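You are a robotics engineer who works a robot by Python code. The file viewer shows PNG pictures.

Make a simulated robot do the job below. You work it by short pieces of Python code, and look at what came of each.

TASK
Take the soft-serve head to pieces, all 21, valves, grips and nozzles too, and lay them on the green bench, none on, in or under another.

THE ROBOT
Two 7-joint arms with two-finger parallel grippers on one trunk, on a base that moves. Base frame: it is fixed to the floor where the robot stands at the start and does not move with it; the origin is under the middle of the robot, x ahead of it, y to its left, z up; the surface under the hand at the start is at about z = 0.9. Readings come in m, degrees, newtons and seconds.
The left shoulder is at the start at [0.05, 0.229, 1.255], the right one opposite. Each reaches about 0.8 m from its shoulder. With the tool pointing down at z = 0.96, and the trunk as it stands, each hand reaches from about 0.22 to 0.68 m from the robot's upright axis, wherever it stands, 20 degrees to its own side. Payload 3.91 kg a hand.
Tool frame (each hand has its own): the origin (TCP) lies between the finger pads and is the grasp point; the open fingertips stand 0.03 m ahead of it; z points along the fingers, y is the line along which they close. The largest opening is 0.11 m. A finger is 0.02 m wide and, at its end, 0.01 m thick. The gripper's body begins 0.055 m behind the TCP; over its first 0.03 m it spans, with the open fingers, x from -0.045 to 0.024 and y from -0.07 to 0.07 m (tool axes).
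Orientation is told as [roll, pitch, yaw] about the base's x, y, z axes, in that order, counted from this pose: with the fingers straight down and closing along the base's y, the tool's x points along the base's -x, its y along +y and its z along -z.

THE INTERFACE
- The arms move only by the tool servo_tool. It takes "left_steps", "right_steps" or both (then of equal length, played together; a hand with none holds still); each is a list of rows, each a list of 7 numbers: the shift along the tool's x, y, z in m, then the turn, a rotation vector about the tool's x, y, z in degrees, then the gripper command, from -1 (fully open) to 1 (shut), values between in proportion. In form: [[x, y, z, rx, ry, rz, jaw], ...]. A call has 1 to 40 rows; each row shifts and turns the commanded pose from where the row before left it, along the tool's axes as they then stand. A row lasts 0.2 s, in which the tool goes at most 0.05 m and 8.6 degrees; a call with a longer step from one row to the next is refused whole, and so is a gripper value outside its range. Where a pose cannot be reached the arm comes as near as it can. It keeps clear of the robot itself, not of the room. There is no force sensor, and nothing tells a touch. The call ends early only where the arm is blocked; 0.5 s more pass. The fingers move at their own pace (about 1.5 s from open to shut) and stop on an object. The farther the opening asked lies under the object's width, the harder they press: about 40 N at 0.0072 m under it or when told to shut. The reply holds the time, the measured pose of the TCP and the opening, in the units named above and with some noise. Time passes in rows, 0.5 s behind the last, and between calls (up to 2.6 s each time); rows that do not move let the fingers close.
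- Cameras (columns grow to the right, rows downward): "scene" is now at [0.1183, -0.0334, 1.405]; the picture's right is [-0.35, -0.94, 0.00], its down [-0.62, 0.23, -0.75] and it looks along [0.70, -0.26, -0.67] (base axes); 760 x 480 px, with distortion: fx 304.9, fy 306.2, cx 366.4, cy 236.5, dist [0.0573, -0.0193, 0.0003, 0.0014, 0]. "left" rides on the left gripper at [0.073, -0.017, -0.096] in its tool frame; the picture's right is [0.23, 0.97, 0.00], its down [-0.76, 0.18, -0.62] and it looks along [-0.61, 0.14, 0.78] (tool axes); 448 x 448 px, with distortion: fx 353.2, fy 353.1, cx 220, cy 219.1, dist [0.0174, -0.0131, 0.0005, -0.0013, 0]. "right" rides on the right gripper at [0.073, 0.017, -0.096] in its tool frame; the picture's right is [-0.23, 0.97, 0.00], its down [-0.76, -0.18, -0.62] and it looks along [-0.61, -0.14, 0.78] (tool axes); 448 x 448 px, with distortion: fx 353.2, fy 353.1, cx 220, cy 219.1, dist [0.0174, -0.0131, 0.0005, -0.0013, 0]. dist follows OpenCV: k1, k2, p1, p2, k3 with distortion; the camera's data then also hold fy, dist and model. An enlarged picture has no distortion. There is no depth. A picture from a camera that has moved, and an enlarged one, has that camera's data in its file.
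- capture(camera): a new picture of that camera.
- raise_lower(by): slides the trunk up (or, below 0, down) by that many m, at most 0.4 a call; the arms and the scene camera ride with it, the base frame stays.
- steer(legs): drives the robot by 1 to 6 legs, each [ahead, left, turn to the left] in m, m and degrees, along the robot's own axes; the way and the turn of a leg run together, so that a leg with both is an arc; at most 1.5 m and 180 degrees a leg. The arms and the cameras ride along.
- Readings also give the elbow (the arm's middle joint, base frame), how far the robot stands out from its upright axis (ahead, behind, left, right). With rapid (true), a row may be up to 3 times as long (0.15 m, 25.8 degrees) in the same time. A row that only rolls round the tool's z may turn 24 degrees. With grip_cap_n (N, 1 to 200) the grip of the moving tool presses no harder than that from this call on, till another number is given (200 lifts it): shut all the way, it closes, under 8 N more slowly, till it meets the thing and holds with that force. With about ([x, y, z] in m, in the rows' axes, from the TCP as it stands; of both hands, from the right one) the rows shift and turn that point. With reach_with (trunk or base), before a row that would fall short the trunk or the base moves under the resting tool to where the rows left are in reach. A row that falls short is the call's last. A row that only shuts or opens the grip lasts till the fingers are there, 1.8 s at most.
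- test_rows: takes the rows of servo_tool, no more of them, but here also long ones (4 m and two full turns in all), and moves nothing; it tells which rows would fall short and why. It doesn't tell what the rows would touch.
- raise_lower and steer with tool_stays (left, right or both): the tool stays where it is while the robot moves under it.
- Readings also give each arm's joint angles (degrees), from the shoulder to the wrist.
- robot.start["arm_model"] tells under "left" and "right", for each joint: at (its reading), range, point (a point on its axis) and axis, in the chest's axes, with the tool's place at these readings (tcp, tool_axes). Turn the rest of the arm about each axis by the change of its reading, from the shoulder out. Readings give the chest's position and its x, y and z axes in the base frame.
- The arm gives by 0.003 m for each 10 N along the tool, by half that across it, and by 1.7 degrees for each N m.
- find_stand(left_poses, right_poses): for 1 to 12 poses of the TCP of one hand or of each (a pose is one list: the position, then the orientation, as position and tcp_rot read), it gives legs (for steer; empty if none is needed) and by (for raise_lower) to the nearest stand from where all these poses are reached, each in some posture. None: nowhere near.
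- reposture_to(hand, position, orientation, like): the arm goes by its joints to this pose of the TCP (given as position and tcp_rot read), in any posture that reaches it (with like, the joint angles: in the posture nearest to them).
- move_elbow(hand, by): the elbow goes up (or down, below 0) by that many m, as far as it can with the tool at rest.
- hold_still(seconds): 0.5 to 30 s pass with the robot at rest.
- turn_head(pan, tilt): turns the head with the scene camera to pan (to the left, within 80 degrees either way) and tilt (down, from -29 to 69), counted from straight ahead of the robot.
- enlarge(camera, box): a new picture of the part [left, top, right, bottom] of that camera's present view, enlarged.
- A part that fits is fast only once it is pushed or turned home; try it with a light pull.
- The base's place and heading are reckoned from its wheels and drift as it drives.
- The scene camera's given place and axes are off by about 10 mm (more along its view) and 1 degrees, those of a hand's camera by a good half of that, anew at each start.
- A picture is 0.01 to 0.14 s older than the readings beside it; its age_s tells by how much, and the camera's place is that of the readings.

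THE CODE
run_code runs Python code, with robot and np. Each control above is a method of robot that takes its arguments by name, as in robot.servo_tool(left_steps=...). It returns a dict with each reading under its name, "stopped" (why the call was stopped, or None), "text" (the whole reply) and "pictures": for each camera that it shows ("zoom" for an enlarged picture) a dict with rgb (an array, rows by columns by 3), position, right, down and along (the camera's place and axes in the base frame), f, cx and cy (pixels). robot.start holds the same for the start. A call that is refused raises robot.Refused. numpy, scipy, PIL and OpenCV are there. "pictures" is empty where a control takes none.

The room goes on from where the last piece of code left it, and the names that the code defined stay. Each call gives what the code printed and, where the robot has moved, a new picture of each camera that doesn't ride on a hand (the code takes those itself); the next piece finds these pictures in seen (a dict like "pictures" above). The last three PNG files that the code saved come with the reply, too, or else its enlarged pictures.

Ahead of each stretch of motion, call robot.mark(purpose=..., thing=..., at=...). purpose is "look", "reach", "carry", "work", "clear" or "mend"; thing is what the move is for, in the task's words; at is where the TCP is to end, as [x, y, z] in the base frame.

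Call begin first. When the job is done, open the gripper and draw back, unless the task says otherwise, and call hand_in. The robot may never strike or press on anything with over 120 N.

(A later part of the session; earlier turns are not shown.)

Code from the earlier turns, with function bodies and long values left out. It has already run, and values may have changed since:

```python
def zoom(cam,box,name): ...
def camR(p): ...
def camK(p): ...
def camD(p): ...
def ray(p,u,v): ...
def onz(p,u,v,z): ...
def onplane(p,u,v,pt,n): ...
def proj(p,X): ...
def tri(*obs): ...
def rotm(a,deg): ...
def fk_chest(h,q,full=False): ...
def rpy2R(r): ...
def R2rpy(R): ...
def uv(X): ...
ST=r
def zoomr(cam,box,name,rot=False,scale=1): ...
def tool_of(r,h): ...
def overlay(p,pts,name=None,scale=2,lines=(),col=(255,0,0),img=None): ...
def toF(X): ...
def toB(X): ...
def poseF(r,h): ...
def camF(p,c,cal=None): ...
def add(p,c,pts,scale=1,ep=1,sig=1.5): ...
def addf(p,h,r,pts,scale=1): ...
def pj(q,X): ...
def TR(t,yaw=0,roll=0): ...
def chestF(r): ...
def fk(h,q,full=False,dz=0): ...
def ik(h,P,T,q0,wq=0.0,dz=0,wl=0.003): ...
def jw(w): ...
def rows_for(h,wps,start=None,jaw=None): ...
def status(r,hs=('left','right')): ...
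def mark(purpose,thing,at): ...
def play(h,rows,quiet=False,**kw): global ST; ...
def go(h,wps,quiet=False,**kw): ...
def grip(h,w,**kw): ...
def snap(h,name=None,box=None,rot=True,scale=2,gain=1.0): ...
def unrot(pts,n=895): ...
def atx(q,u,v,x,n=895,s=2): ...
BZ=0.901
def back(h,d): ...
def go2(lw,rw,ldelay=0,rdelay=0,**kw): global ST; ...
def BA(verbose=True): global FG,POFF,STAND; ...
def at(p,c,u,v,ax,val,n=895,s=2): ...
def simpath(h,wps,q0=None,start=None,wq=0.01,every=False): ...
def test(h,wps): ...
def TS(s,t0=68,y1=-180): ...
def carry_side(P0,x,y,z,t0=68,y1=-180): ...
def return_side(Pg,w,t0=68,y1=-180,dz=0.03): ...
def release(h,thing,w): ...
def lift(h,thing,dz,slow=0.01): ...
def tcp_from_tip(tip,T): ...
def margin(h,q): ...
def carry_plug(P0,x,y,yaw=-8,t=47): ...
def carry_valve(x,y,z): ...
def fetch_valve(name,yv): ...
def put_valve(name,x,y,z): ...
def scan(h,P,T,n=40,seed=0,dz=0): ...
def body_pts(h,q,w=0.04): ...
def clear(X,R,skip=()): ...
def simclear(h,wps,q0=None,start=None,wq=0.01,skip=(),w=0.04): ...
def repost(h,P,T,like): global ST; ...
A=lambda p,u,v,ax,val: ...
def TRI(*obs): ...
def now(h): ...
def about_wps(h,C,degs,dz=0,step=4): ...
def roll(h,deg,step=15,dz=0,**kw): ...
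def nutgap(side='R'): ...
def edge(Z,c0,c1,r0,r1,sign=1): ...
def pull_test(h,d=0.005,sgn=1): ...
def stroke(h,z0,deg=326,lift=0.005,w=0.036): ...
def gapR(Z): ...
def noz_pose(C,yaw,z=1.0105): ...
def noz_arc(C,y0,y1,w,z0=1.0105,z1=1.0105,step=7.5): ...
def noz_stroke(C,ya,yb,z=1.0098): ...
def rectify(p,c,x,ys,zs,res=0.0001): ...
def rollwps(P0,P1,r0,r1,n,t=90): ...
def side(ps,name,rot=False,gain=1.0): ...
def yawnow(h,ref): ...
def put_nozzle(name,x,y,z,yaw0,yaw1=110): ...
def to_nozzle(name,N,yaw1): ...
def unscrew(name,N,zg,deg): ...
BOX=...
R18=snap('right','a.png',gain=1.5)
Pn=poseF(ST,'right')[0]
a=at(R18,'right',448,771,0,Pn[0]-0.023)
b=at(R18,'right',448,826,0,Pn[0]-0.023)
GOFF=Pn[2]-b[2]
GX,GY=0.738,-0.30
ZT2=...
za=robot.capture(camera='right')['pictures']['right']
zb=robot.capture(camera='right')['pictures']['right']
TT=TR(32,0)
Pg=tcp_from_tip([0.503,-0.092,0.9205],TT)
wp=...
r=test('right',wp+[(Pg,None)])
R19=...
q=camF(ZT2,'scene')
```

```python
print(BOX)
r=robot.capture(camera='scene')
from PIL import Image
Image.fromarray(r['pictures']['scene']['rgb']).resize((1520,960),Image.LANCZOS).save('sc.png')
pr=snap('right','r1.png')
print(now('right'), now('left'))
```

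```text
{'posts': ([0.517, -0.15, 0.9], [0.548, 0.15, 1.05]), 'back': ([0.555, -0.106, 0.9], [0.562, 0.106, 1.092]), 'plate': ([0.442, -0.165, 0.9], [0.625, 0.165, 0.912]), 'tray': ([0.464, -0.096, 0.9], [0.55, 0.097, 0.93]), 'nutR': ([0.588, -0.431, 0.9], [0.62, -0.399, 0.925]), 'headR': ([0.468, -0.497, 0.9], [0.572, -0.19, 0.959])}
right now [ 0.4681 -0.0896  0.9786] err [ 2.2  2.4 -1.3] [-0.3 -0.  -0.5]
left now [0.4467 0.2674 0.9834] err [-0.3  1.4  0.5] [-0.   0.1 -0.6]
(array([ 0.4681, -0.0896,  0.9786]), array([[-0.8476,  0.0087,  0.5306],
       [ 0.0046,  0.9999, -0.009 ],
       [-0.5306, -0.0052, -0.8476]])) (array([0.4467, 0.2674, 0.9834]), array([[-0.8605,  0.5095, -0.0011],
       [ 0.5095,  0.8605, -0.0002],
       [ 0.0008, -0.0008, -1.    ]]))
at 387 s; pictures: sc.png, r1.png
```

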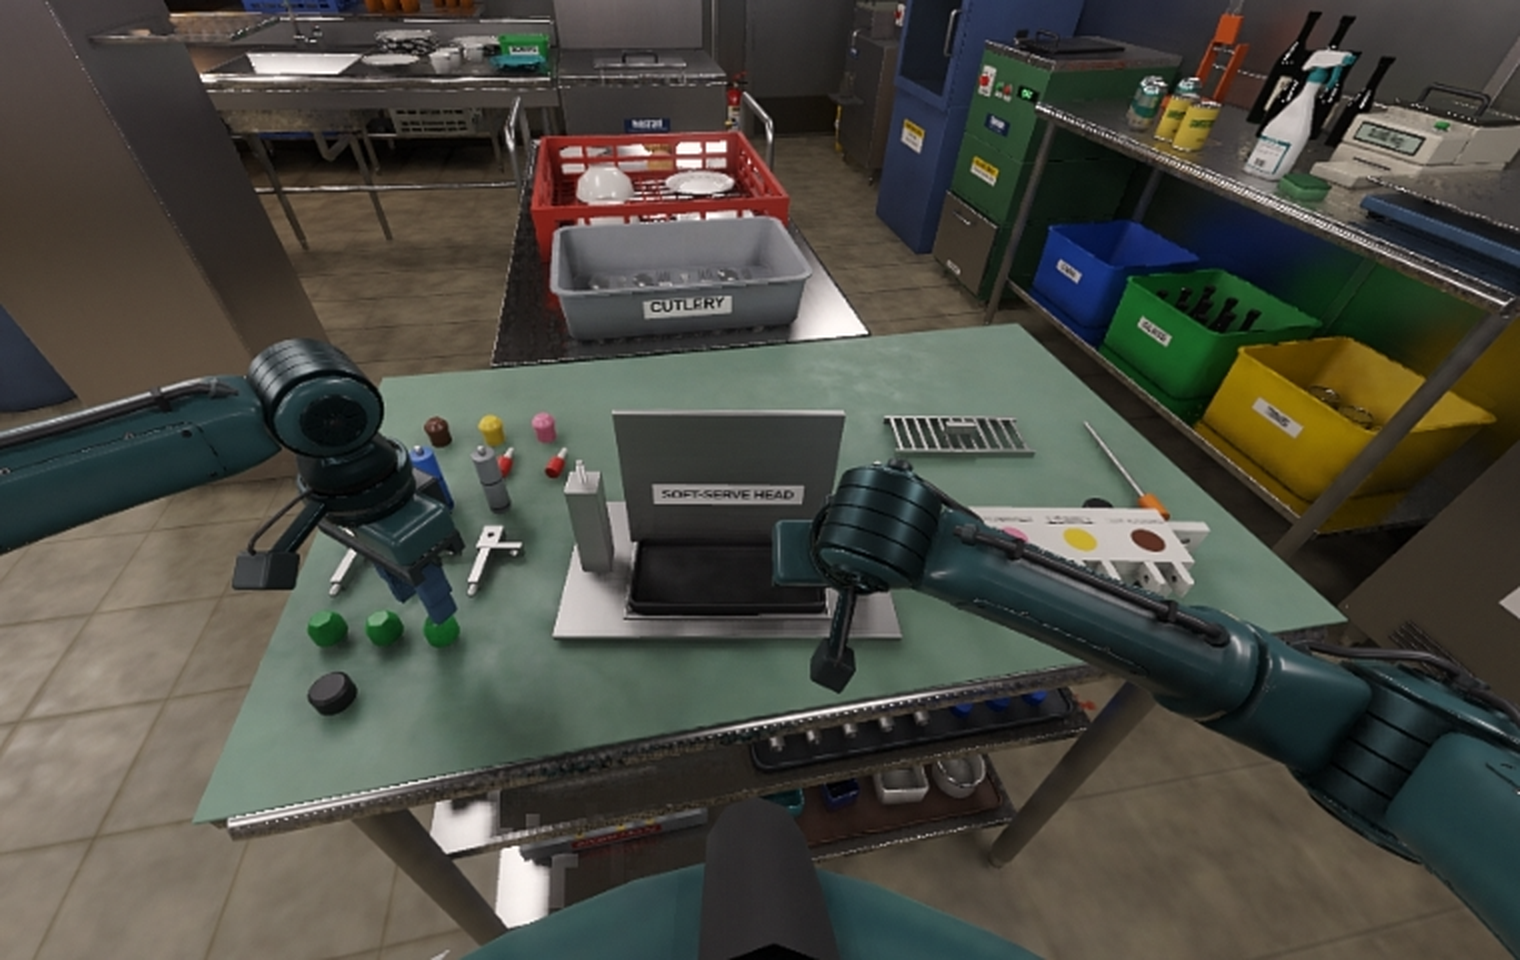

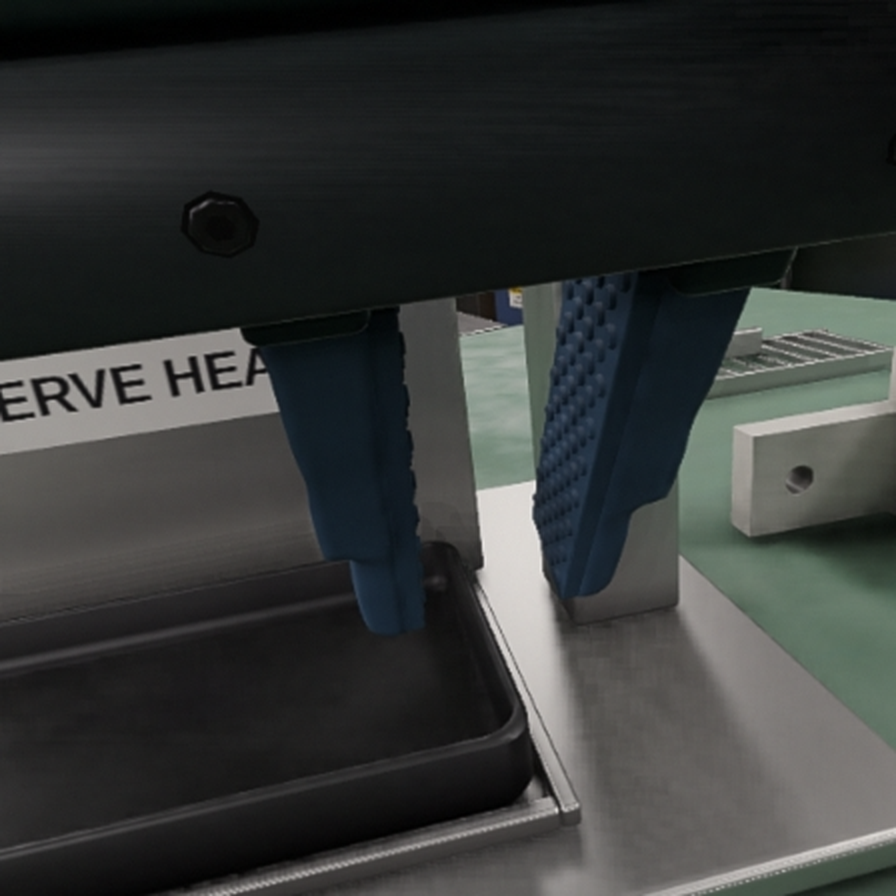

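```python
zoomr('scene',[195,195,295,295],'z1.png')
zoomr('scene',[145,260,275,365],'z2.png')
zoomr('scene',[430,195,620,310],'z3.png')
```

```text
at 387 s; pictures: z1.png, z2.png, z3.png
```

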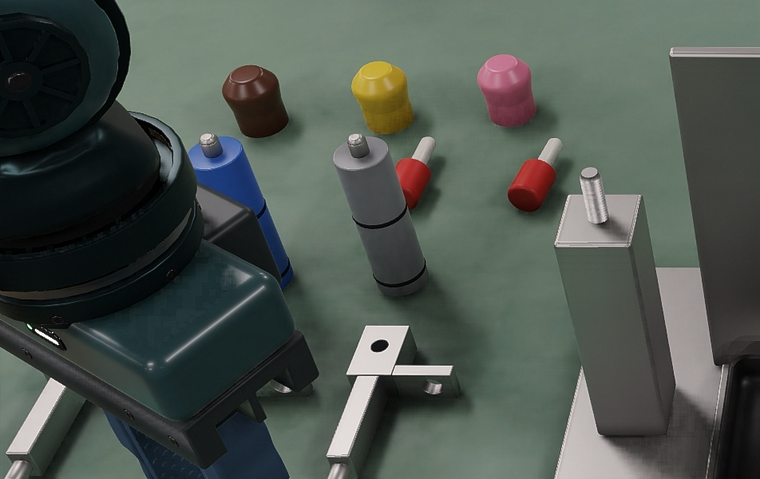

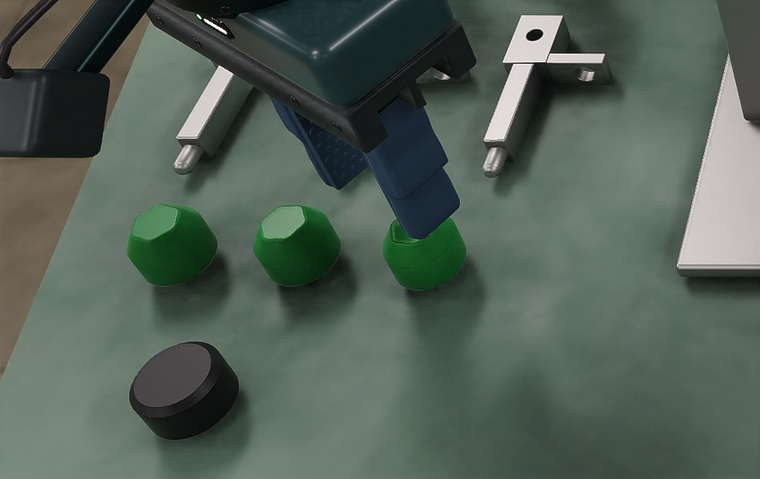

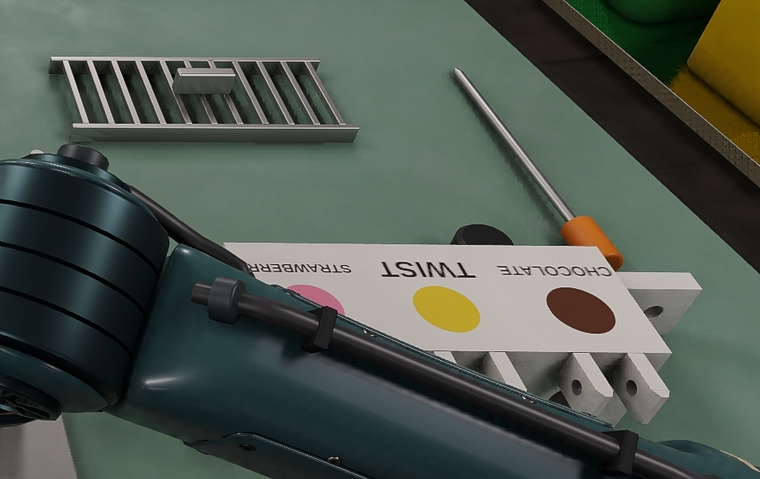

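```python
TT=TR(32,0);Pg=tcp_from_tip([0.503,-0.0935,0.921],TT)
mark('reach','drip tray',Pg)
go('right',[(Pg-0.02*TT[:,2]+[0,0,0.002],TT,0.024,0.02,5),(Pg,TT,0.024,0.008,5)])
P,T=now('right');print('tip',P+0.03*T[:,2])
pr=snap('right','r1.png',gain=1.4)
pz=snap('right','r2.png',box=[120,60,320,260],scale=2,gain=1.6)
```

```text
t 387.7 right P [ 0.4897 -0.0935  0.945 ] err mm [ 2.6  0.  -1.4] rot err [-0.2  0.  -0.5] w 0.0243 q [46.7, 28.1, -66.4, 107.0, 24.5, -87.1, 65.7] elb [ 0.26 -0.36  1.07]
right now [ 0.4897 -0.0923  0.9455] err [ 2.6  1.2 -1. ] [-0.1 -0.  -0.5]
tip [ 0.5057 -0.0925  0.9201]
at 388 s; pictures: scene, r1.png, r2.png
```

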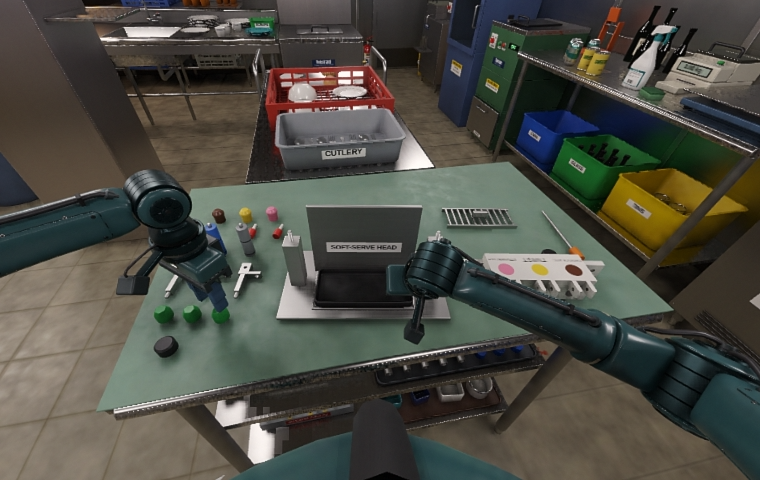

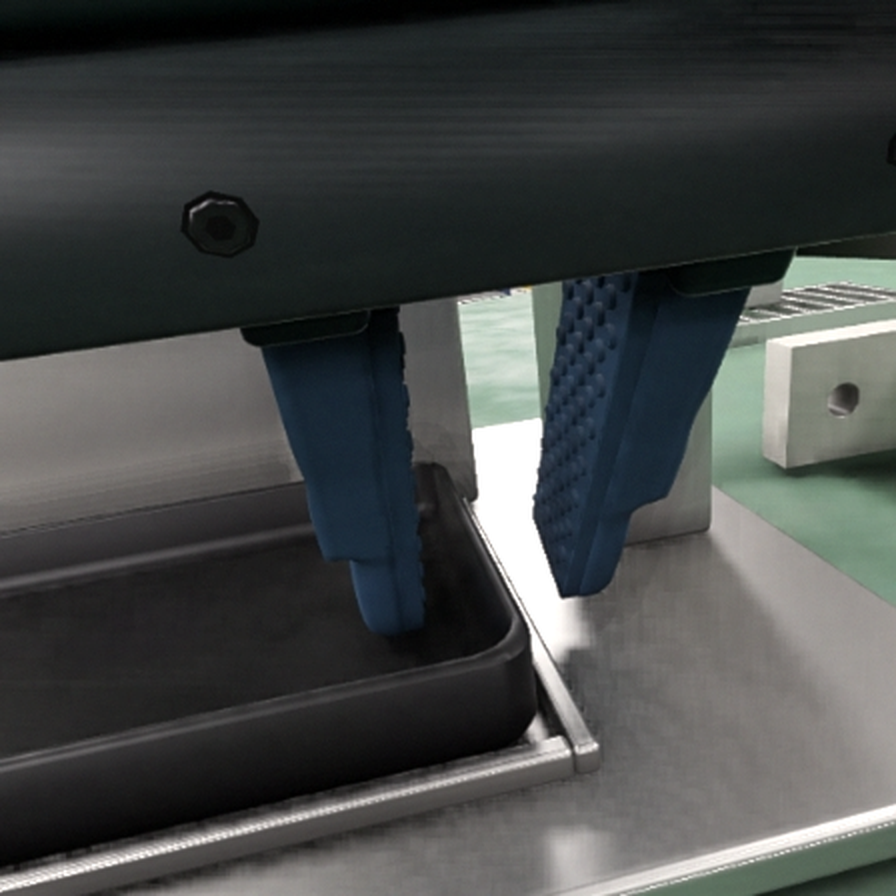

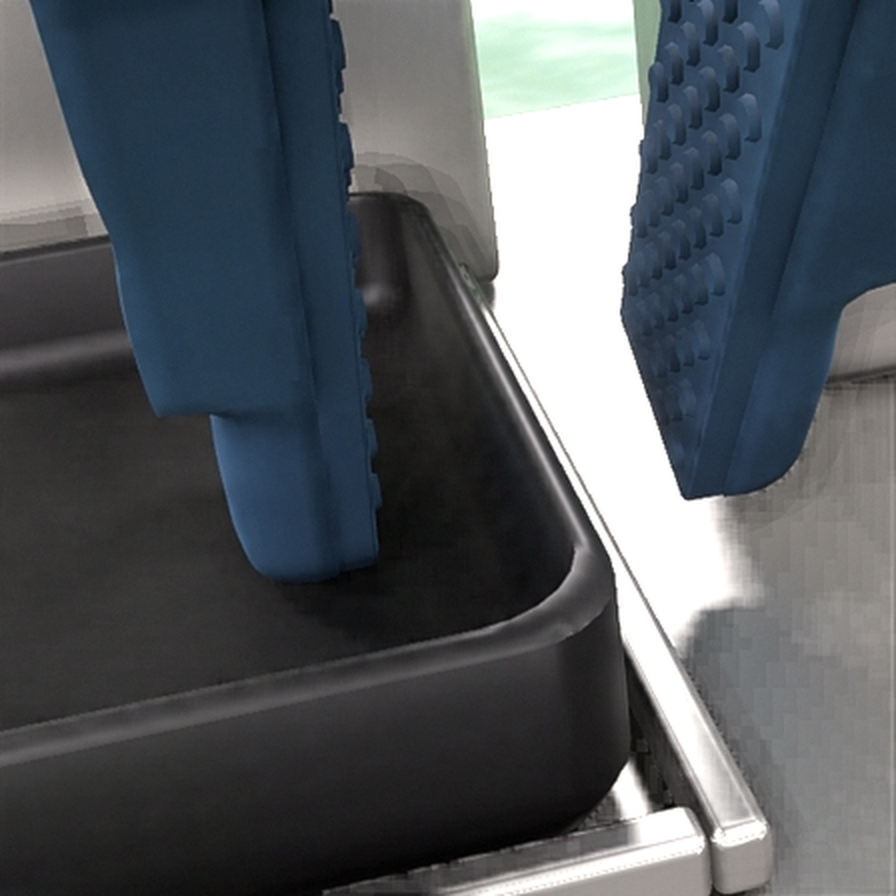

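```python
grip('right',0,grip_cap_n=200)
mark('carry','drip tray',Pg+[-0.004,0,0.025])
go('right',[(Pg+[-0.001,0,0.008],TT,0,0.004,5),(Pg+[-0.004,0,0.025],TT,0,0.008,5)])
now('right')
pr=snap('right','r1.png',gain=1.4)
zoomr('scene',[270,220,470,346],'z1.png')
```

```text
t 392.8 right P [ 0.4897 -0.0941  0.9453] err mm [ 2.6 -0.6 -1.1] rot err [-0.8 -0.1 -0.5] w 0.0062 q [46.8, 28.2, -66.5, 107.0, 24.4, -87.4, 65.5] elb [ 0.26 -0.36  1.07]
t 394.7 right P [ 0.4843 -0.0932  0.9705] err mm [ 1.2  0.3 -0.9] rot err [-0.3  0.  -0.5] w 0.0021 q [48.3, 28.1, -64.9, 110.0, 26.4, -91.1, 65.6] elb [ 0.26 -0.36  1.07]
right now [ 0.4855 -0.0922  0.9714] err [ 2.4  1.3 -0.1] [-0.3 -0.  -0.5]
at 395 s; pictures: scene, r1.png, z1.png
```

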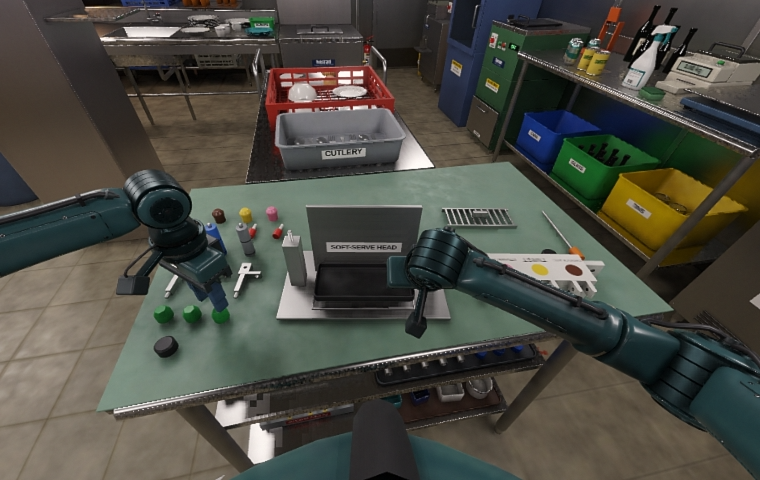

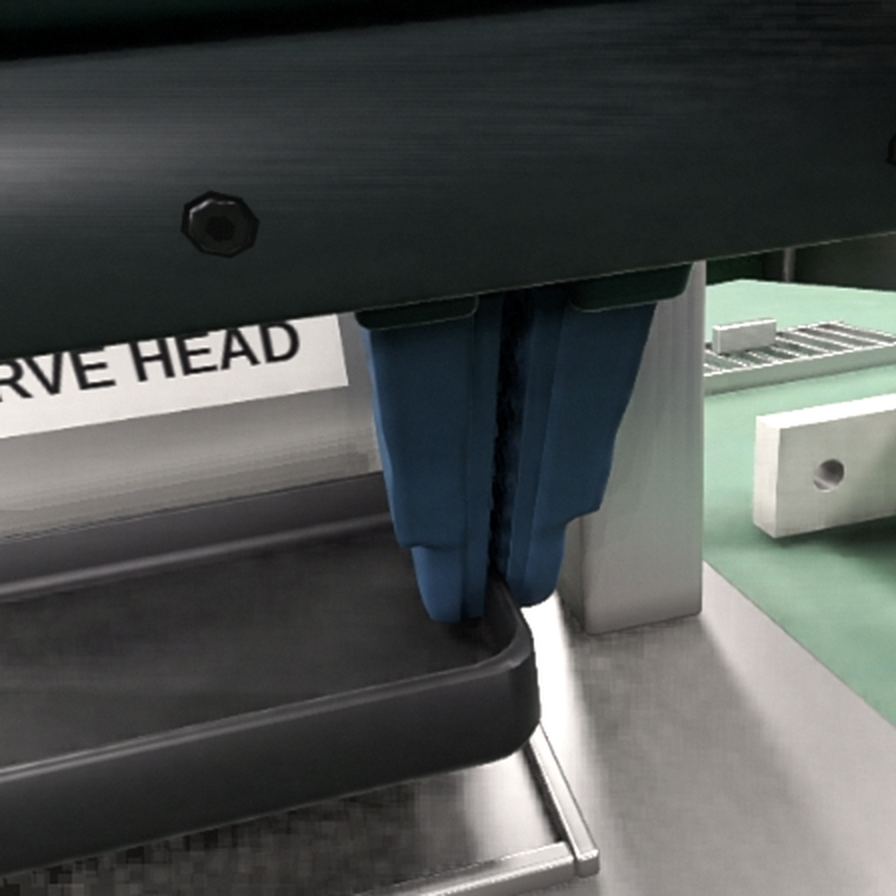

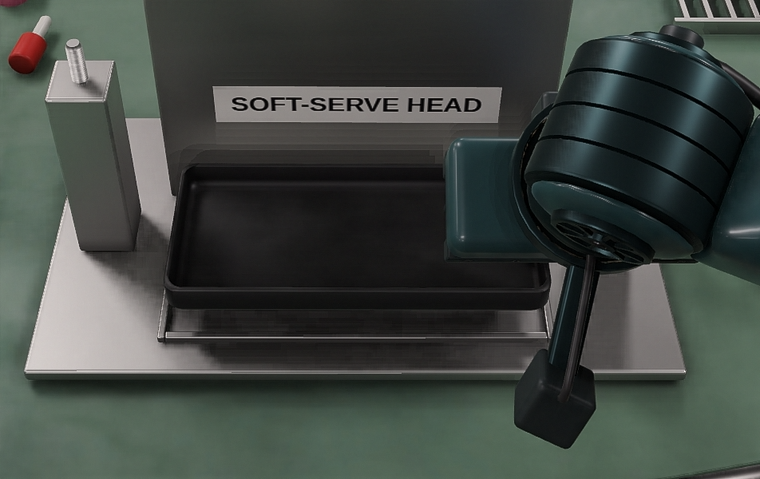

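```python
BOX.pop('tray',None)
BOX['posts']=([0.517,-0.15,0.9],[0.548,0.15,1.05])
BOX['grate']=([0.712,-0.392,0.9],[0.792,-0.208,0.93])
TD=TR(32,8);Pd=np.array([0.70,-0.175,Pg[2]-0.009])
wps=[(np.array([0.465,-0.095,1.06]),TT,0,0.02,5),(np.array([0.475,-0.11,1.15]),TT,0,0.02,5),(np.array([0.53,-0.135,1.175]),TR(32,3),0,0.02,5),(np.array([0.64,-0.17,1.165]),TR(32,6),0,0.025,5),(np.array([0.69,-0.18,1.12]),TD,0,0.025,5),(Pd+[0,0,0.03],TD,0,0.025,5),(Pd,TD,0,0.008,5)]
simclear('right',wps,w=0.003)
test('right',wps)
# grate corner check
r=robot.capture(camera='scene');ps=r['pictures']['scene']
pz=zoomr('scene',[420,190,540,266],'z1.png');print(pz['rgb'].shape)
```

```text
[ 0.465 -0.095  1.06 ] [ 72.  34. -77. 119.  47. -94.  79.] err 0.0 margin 21 clear 0.013 posts elb [ 0.31 -0.39  1.18]
[ 0.475 -0.11   1.15 ] [ 98.  37. -87. 118.  67. -88.  80.] err 0.0 margin 22 clear 0.027 posts elb [ 0.3  -0.4   1.29]
[ 0.53  -0.135  1.175] [103.  39. -90. 106.  73. -81.  66.] err 0.0 margin 29 clear 0.057 back elb [ 0.3  -0.41  1.31]
[ 0.64  -0.17   1.165] [ 97.  33. -88.  78.  74. -72.  42.] err 0.0 margin 37 clear 0.055 back elb [ 0.32 -0.38  1.29]
[ 0.69 -0.18  1.12] [ 91.  26. -86.  62.  73. -66.  30.] err 0.0 margin 45 clear 0.073 back elb [ 0.33 -0.35  1.26]
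[ 0.7   -0.175  0.967] [ 73.  21. -81.  52.  61. -54.  28.] err 0.0 margin 44 clear 0.01 posts elb [ 0.33 -0.32  1.17]
[ 0.7   -0.175  0.937] [ 69.  19. -77.  48.  58. -51.  26.] err 0.0 margin 42 clear 0.002 headR elb [ 0.33 -0.31  1.15]
33 every row is in reach
(479, 760, 3)
at 395 s; pictures: scene, z1.png
```

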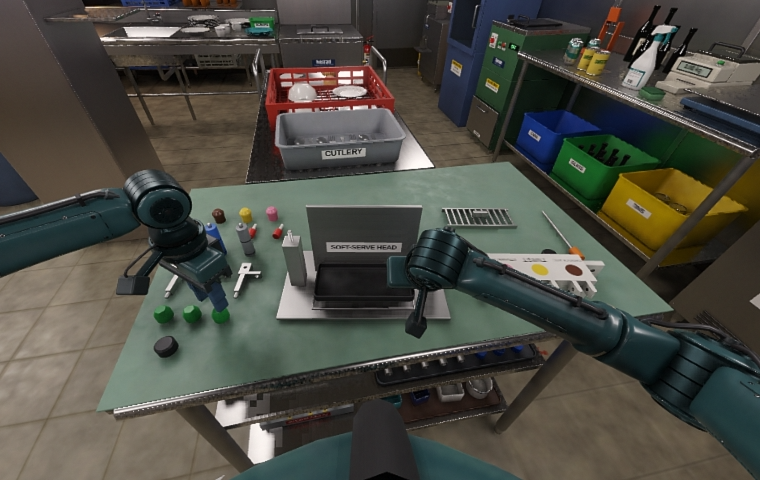

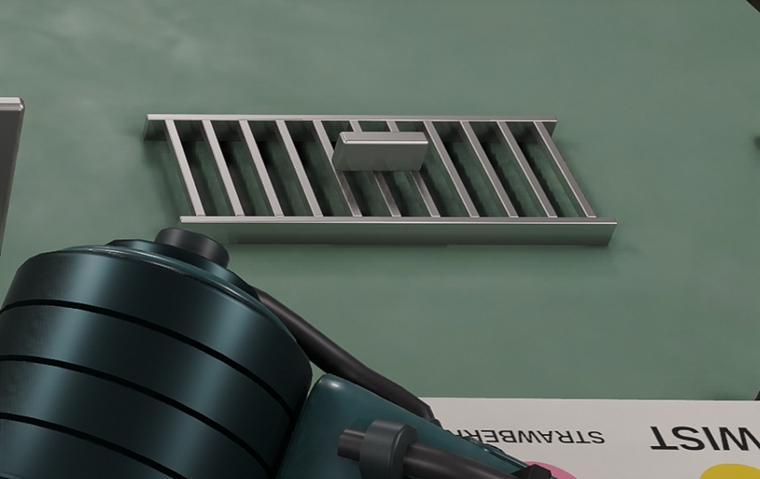

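```python
for uv in [(148,116),(181,218),(617,221),(556,119)]:
    print(np.round(at(pz,'scene',*uv,2,0.913,n=None,s=1),4))
for x,y,yaw in [(0.72,-0.165,8),(0.73,-0.165,8),(0.73,-0.165,0)]:
    TD=TR(32,yaw);Pd=np.array([x,y,Pg[2]-0.009])
    wps=[(np.array([0.465,-0.093,1.06]),TT,0,0.02,5),(np.array([0.475,-0.10,1.15]),TT,0,0.02,5),(np.array([0.53,-0.125,1.175]),TR(32,yaw*.3),0,0.02,5),(np.array([0.66,-0.16,1.165]),TR(32,yaw*.8),0,0.025,5),(np.array([x-0.005,y,1.11]),TD,0,0.025,5),(Pd+[0,0,0.03],TD,0,0.025,5),(Pd,TD,0,0.008,5)]
    simclear('right',wps,w=0.003)
    test('right',wps)
```

```text
[ 0.7808 -0.2119  0.913 ]
[ 0.7127 -0.2121  0.913 ]
[ 0.7119 -0.3884  0.913 ]
[ 0.7799 -0.3875  0.913 ]
[ 0.465 -0.093  1.06 ] [ 72.  33. -78. 119.  47. -94.  79.] err 0.0 margin 21 clear 0.013 posts elb [ 0.31 -0.38  1.18]
[ 0.475 -0.1    1.15 ] [ 98.  35. -88. 117.  67. -88.  81.] err 0.0 margin 22 clear 0.027 posts elb [ 0.31 -0.39  1.29]
[ 0.53  -0.125  1.175] [103.  37. -91. 106.  73. -81.  67.] err 0.0 margin 29 clear 0.056 back elb [ 0.3  -0.4   1.31]
[ 0.66  -0.16   1.165] [ 97.  28. -88.  71.  74. -71.  39.] err 0.0 margin 36 clear 0.052 back elb [ 0.33 -0.36  1.29]
[ 0.715 -0.165  1.11 ] [ 89.  19. -84.  51.  72. -65.  25.] err 0.0 margin 42 clear 0.059 back elb [ 0.35 -0.31  1.25]
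[ 0.72  -0.165  0.967] [ 74.  14. -79.  40.  64. -52.  22.] err 0.0 margin 37 clear 0.015 posts elb [ 0.34 -0.29  1.17]
[ 0.72  -0.165  0.937] [ 71.  12. -76.  35.  61. -49.  19.] err 0.0 margin 33 clear 0.006 bench elb [ 0.34 -0.27  1.16]
34 every row is in reach
[ 0.465 -0.093  1.06 ] [ 72.  33. -78. 119.  47. -94.  79.] err 0.0 margin 21 clear 0.013 posts elb [ 0.31 -0.38  1.18]
[ 0.475 -0.1    1.15 ] [ 98.  35. -88. 117.  67. -88.  81.] err 0.0 margin 22 clear 0.027 posts elb [ 0.31 -0.39  1.29]
[ 0.53  -0.125  1.175] [103.  37. -91. 106.  73. -81.  67.] err 0.0 margin 29 clear 0.056 back elb [ 0.3  -0.4   1.31]
[ 0.66  -0.16   1.165] [ 97.  28. -88.  71.  74. -71.  39.] err 0.0 margin 36 clear 0.052 back elb [ 0.33 -0.36  1.29]
[ 0.725 -0.165  1.11 ] [ 89.  17. -83.  45.  73. -64.  22.] err 0.0 margin 40 clear 0.063 back elb [ 0.35 -0.3   1.25]
[ 0.73  -0.165  0.967] [ 75.  11. -78.  33.  65. -51.  17.] err 0.0 margin 31 clear 0.025 posts elb [ 0.35 -0.27  1.18]
[ 0.73  -0.165  0.937] [ 72.   7. -74.  26.  63. -48.  13.] err 0.0 margin 24 clear 0.006 bench elb [ 0.34 -0.25  1.16]
34 every row is in reach
[ 0.465 -0.093  1.06 ] [ 72.  33. -78. 119.  47. -94.  79.] err 0.0 margin 21 clear 0.013 posts elb [ 0.31 -0.38  1.18]
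[ 0.475 -0.1    1.15 ] [ 98.  35. -88. 117.  67. -88.  81.] err 0.0 margin 22 clear 0.027 posts elb [ 0.31 -0.39  1.29]
[ 0.53  -0.125  1.175] [104.  36. -92. 105.  72. -82.  70.] err 0.0 margin 29 clear 0.055 back elb [ 0.3  -0.4   1.32]
[ 0.66  -0.16   1.165] [ 98.  27. -89.  71.  73. -73.  46.] err 0.0 margin 35 clear 0.052 back elb [ 0.33 -0.35  1.29]
[ 0.725 -0.165  1.11 ] [ 90.  15. -85.  45.  70. -66.  32.] err 0.0 margin 38 clear 0.056 back elb [ 0.35 -0.29  1.25]
[ 0.73  -0.165  0.967] [ 75.   9. -80.  33.  61. -53.  29.] err 0.0 margin 31 clear 0.026 back elb [ 0.35 -0.26  1.18]
[ 0.73  -0.165  0.937] [ 72.   6. -76.  26.  58. -49.  25.] err 0.0 margin 24 clear 0.006 bench elb [ 0.35 -0.24  1.16]
34 every row is in reach
at 395 s; pictures: scene
```

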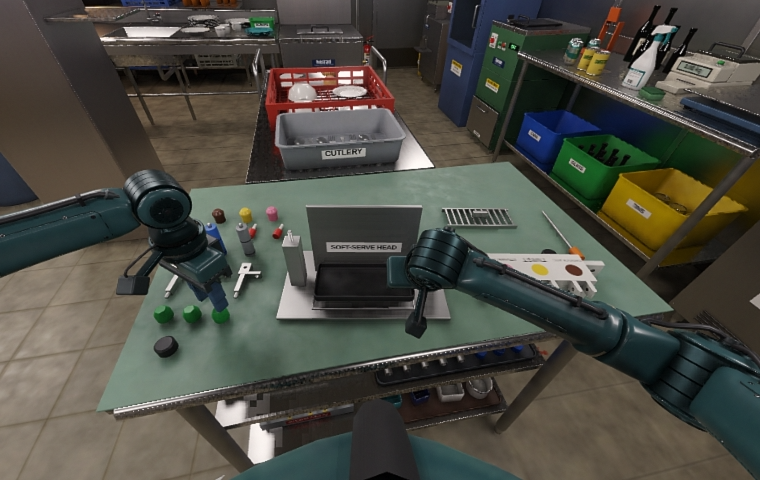

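```python
x,y,yaw=0.72,-0.168,8
TD=TR(32,yaw);Pd=np.array([x,y,Pg[2]-0.009])
wps=[(np.array([0.467,-0.091,1.06]),TT,0,0.02,5),(np.array([0.475,-0.098,1.15]),TT,0,0.02,5),(np.array([0.53,-0.125,1.175]),TR(32,yaw*.3),0,0.02,5),(np.array([0.66,-0.16,1.165]),TR(32,yaw*.8),0,0.025,5),(np.array([x-0.005,y,1.11]),TD,0,0.022,5),(Pd+[0,0,0.035],TD,0,0.02,5)]
mark('carry','drip tray',Pd)
go('right',wps)
now('right')
pr=snap('right','r1.png',gain=1.2)
zoomr('scene',[265,195,475,328],'z1.png')
zoomr('scene',[300,255,430,337],'z2.png')
```

```text
t 401.4 right P [ 0.7222 -0.1693  0.9708] err mm [ 2.2 -1.3 -1.6] rot err [-0.2 -0.1 -0.3] w 0.0021 q [69.5, 12.3, -63.9, 38.9, 51.6, -56.3, 17.5] elb [ 0.34 -0.28  1.16]
right now [ 0.7228 -0.1689  0.9723] err [ 2.8 -0.9 -0.1] [-0.2 -0.1 -0.3]
at 401 s; pictures: scene, r1.png, z1.png, z2.png
```

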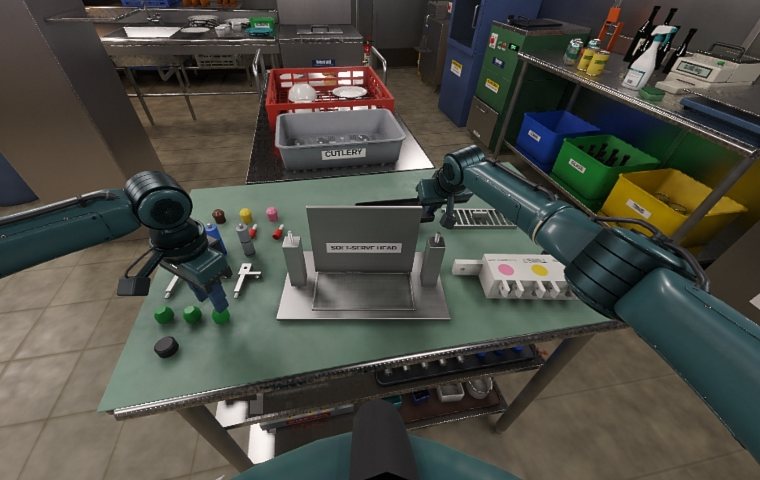

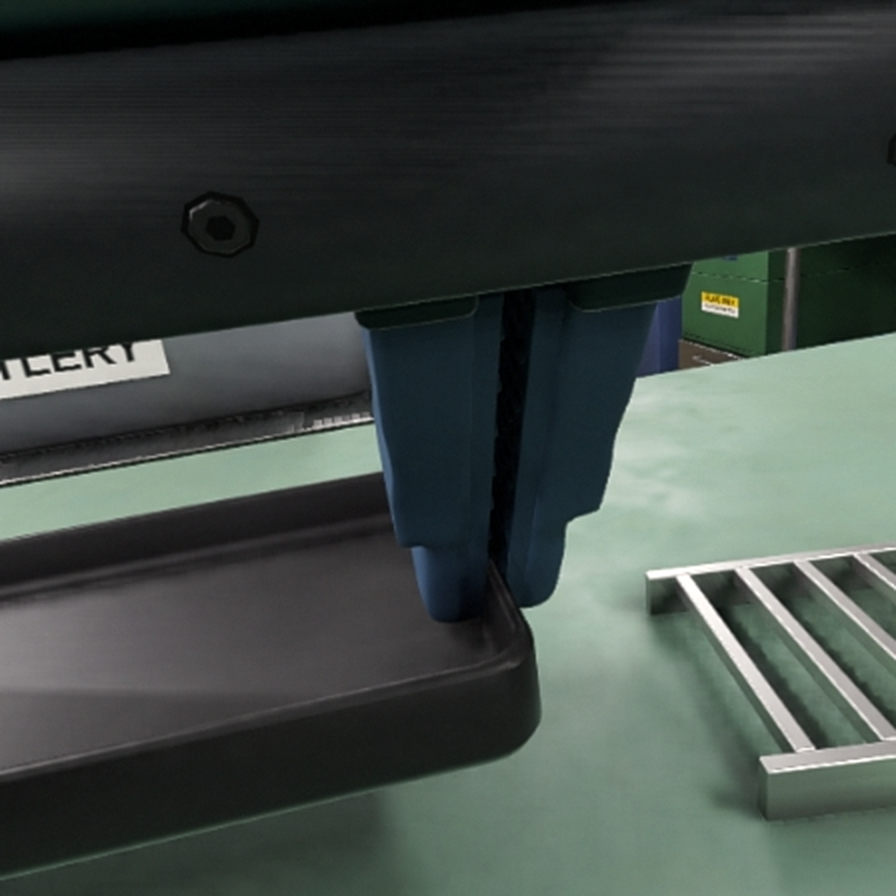

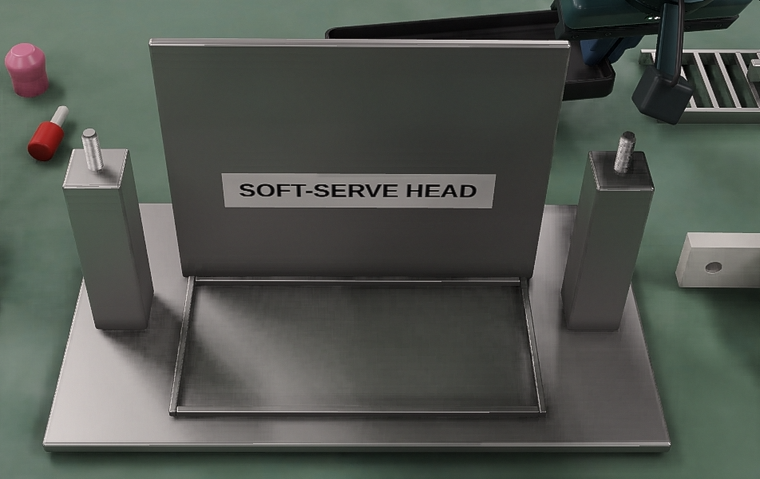

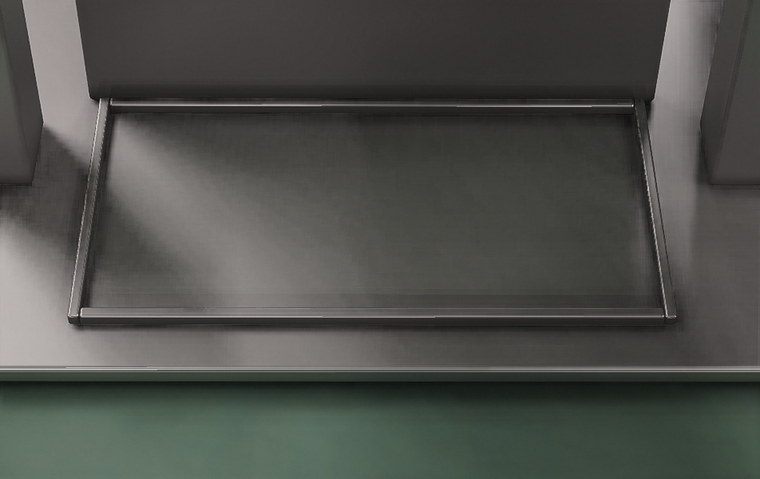

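```python
Pd=np.array([x,y,0.9368])
go('right',[(Pd+[0,0,0.008],TD,0,0.012,5),(Pd,TD,0,0.004,5)])
now('right')
pr=snap('right','r1.png',gain=1.2)
```

```text
t 402.6 right P [ 0.7218 -0.17    0.9367] err mm [ 1.8 -2.  -0.1] rot err [-0.1 -0.1 -0.4] w 0.0021 q [67.4, 9.8, -63.5, 33.1, 51.4, -51.6, 15.0] elb [ 0.34 -0.27  1.14]
right now [ 0.7224 -0.1707  0.937 ] err [ 2.4 -2.7  0.2] [-0.  -0.2 -0.4]
at 403 s; pictures: scene, r1.png
```

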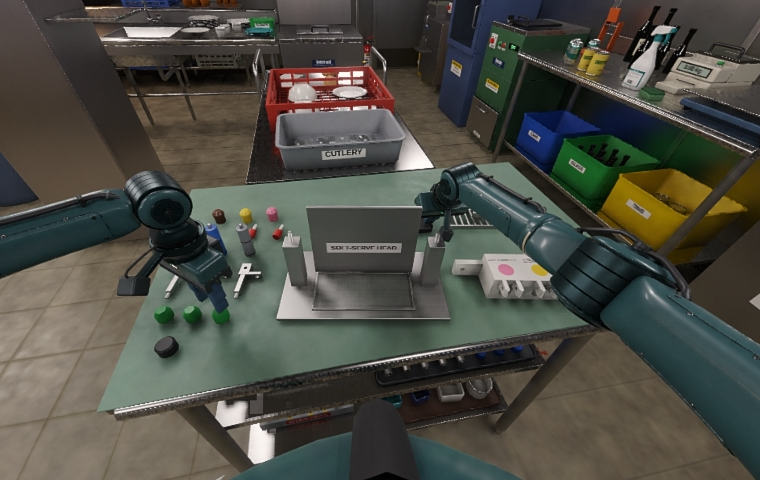

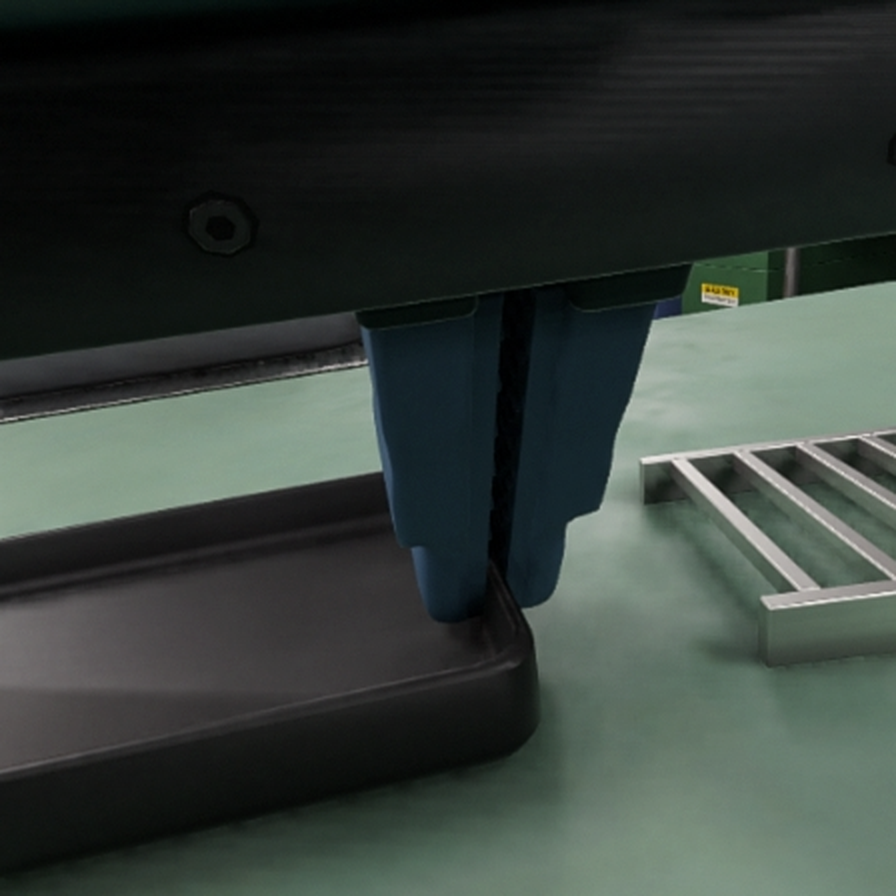

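```python
release('right','drip tray',0.02)
Pu=Pd+[-0.012,-0.004,0.06]
mark('clear','drip tray',Pu)
go('right',[(Pd+[-0.002,0,0.02],TD,0.02,0.01,5),(Pu,TD,0.02,0.02,5)])
pr=snap('right','r1.png',gain=1.2)
zoomr('scene',[445,235,575,317],'z1.png')
zoomr('scene',[380,225,480,300],'z2.png')
```

```text
t 404.8 right P [ 0.7099 -0.1742  0.9971] err mm [ 1.9 -2.2  0.3] rot err [-0.1 -0.2 -0.4] w 0.0201 q [70.3, 17.5, -65.2, 49.2, 52.1, -60.9, 22.1] elb [ 0.34 -0.31  1.16]
at 405 s; pictures: scene, r1.png, z1.png, z2.png
```

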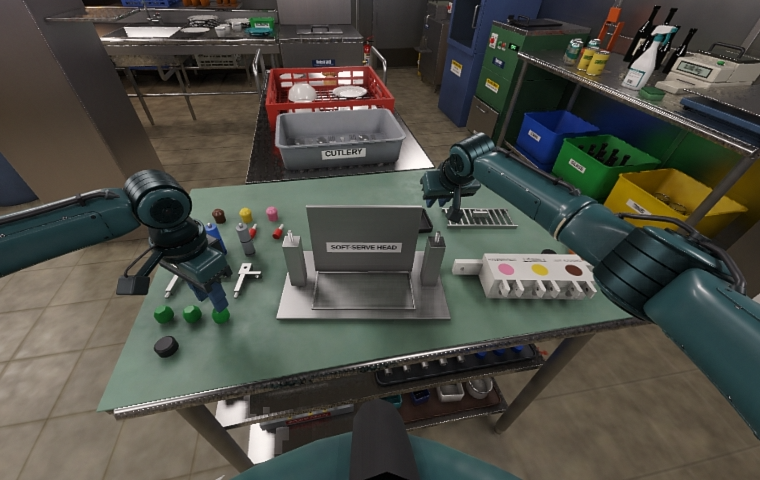

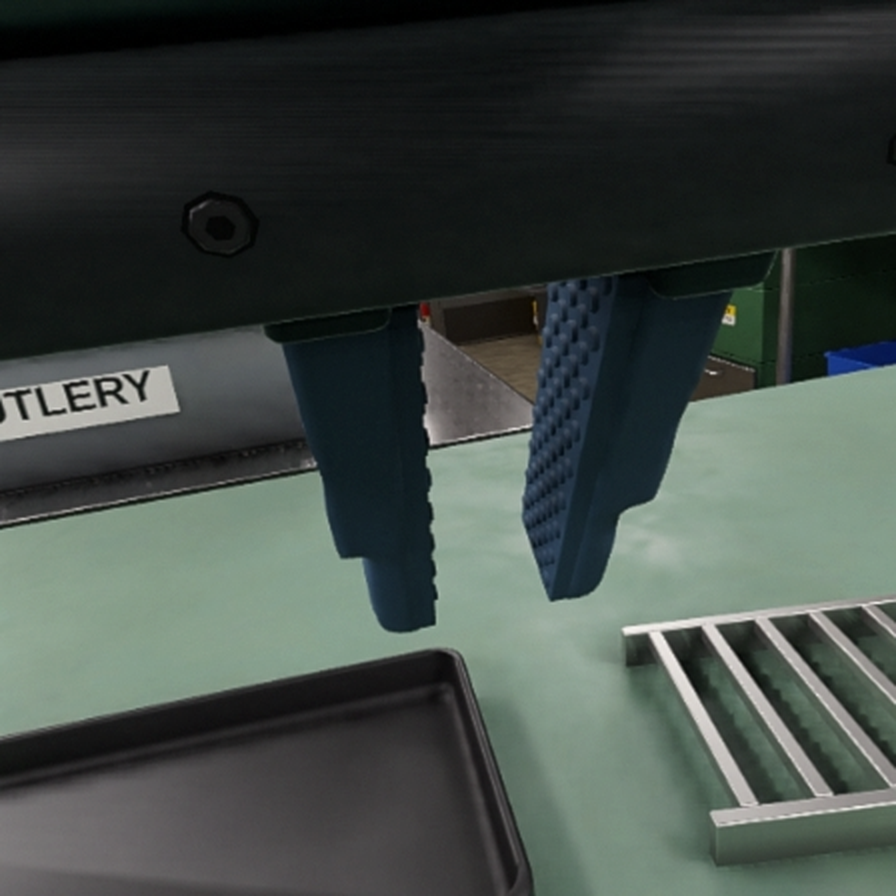

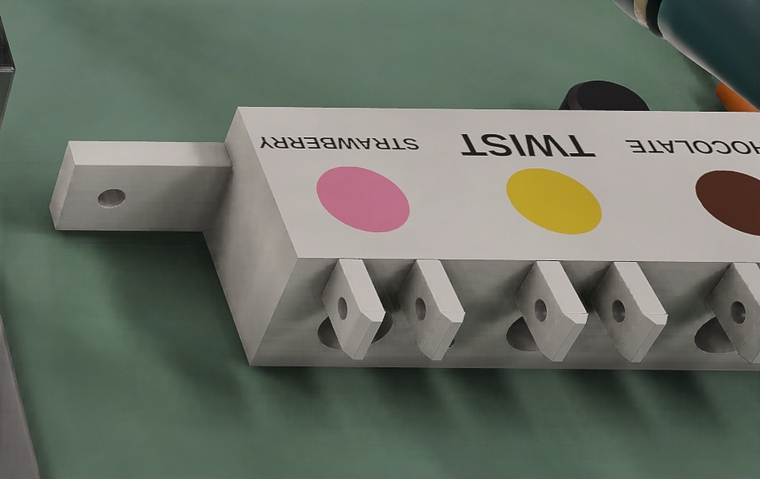

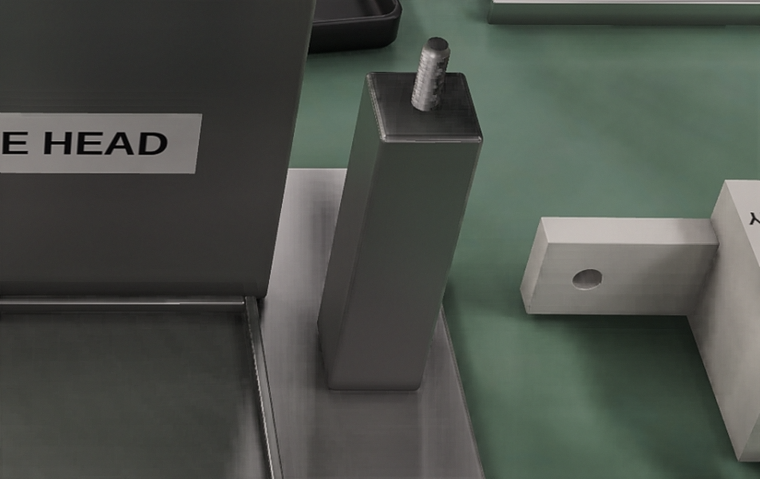

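```python
pl=snap('left','l1.png',gain=1.1)
zoomr('scene',[280,235,340,290],'z1.png')
zoomr('scene',[395,240,450,290],'z2.png')
```

```text
at 405 s; pictures: l1.png, z1.png, z2.png
```

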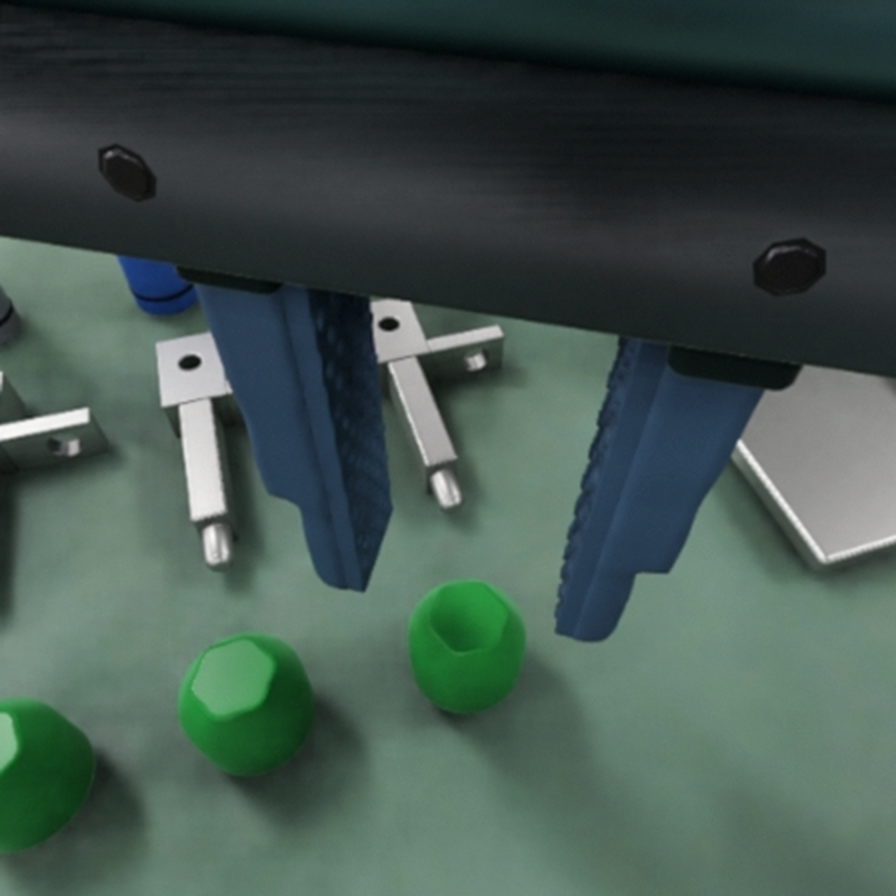

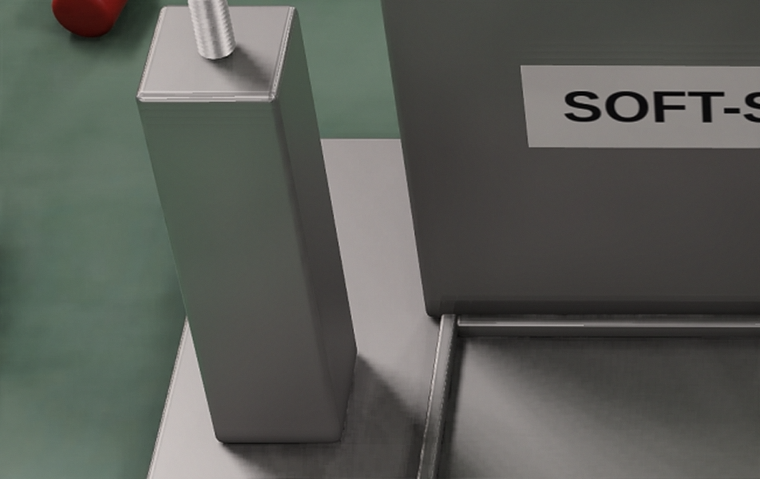

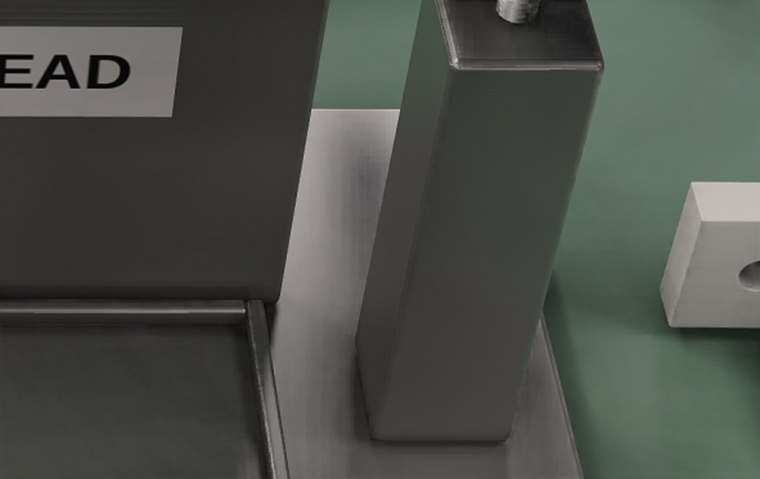

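```python
p1=snap('left','l1.png',box=[170,75,260,165],scale=2,gain=1.3)
p2=snap('left','l2.png',box=[280,50,370,140],scale=2,gain=1.3)
zoomr('scene',[150,295,240,335],'z1.png')
```

```text
at 405 s; pictures: l1.png, l2.png, z1.png
```

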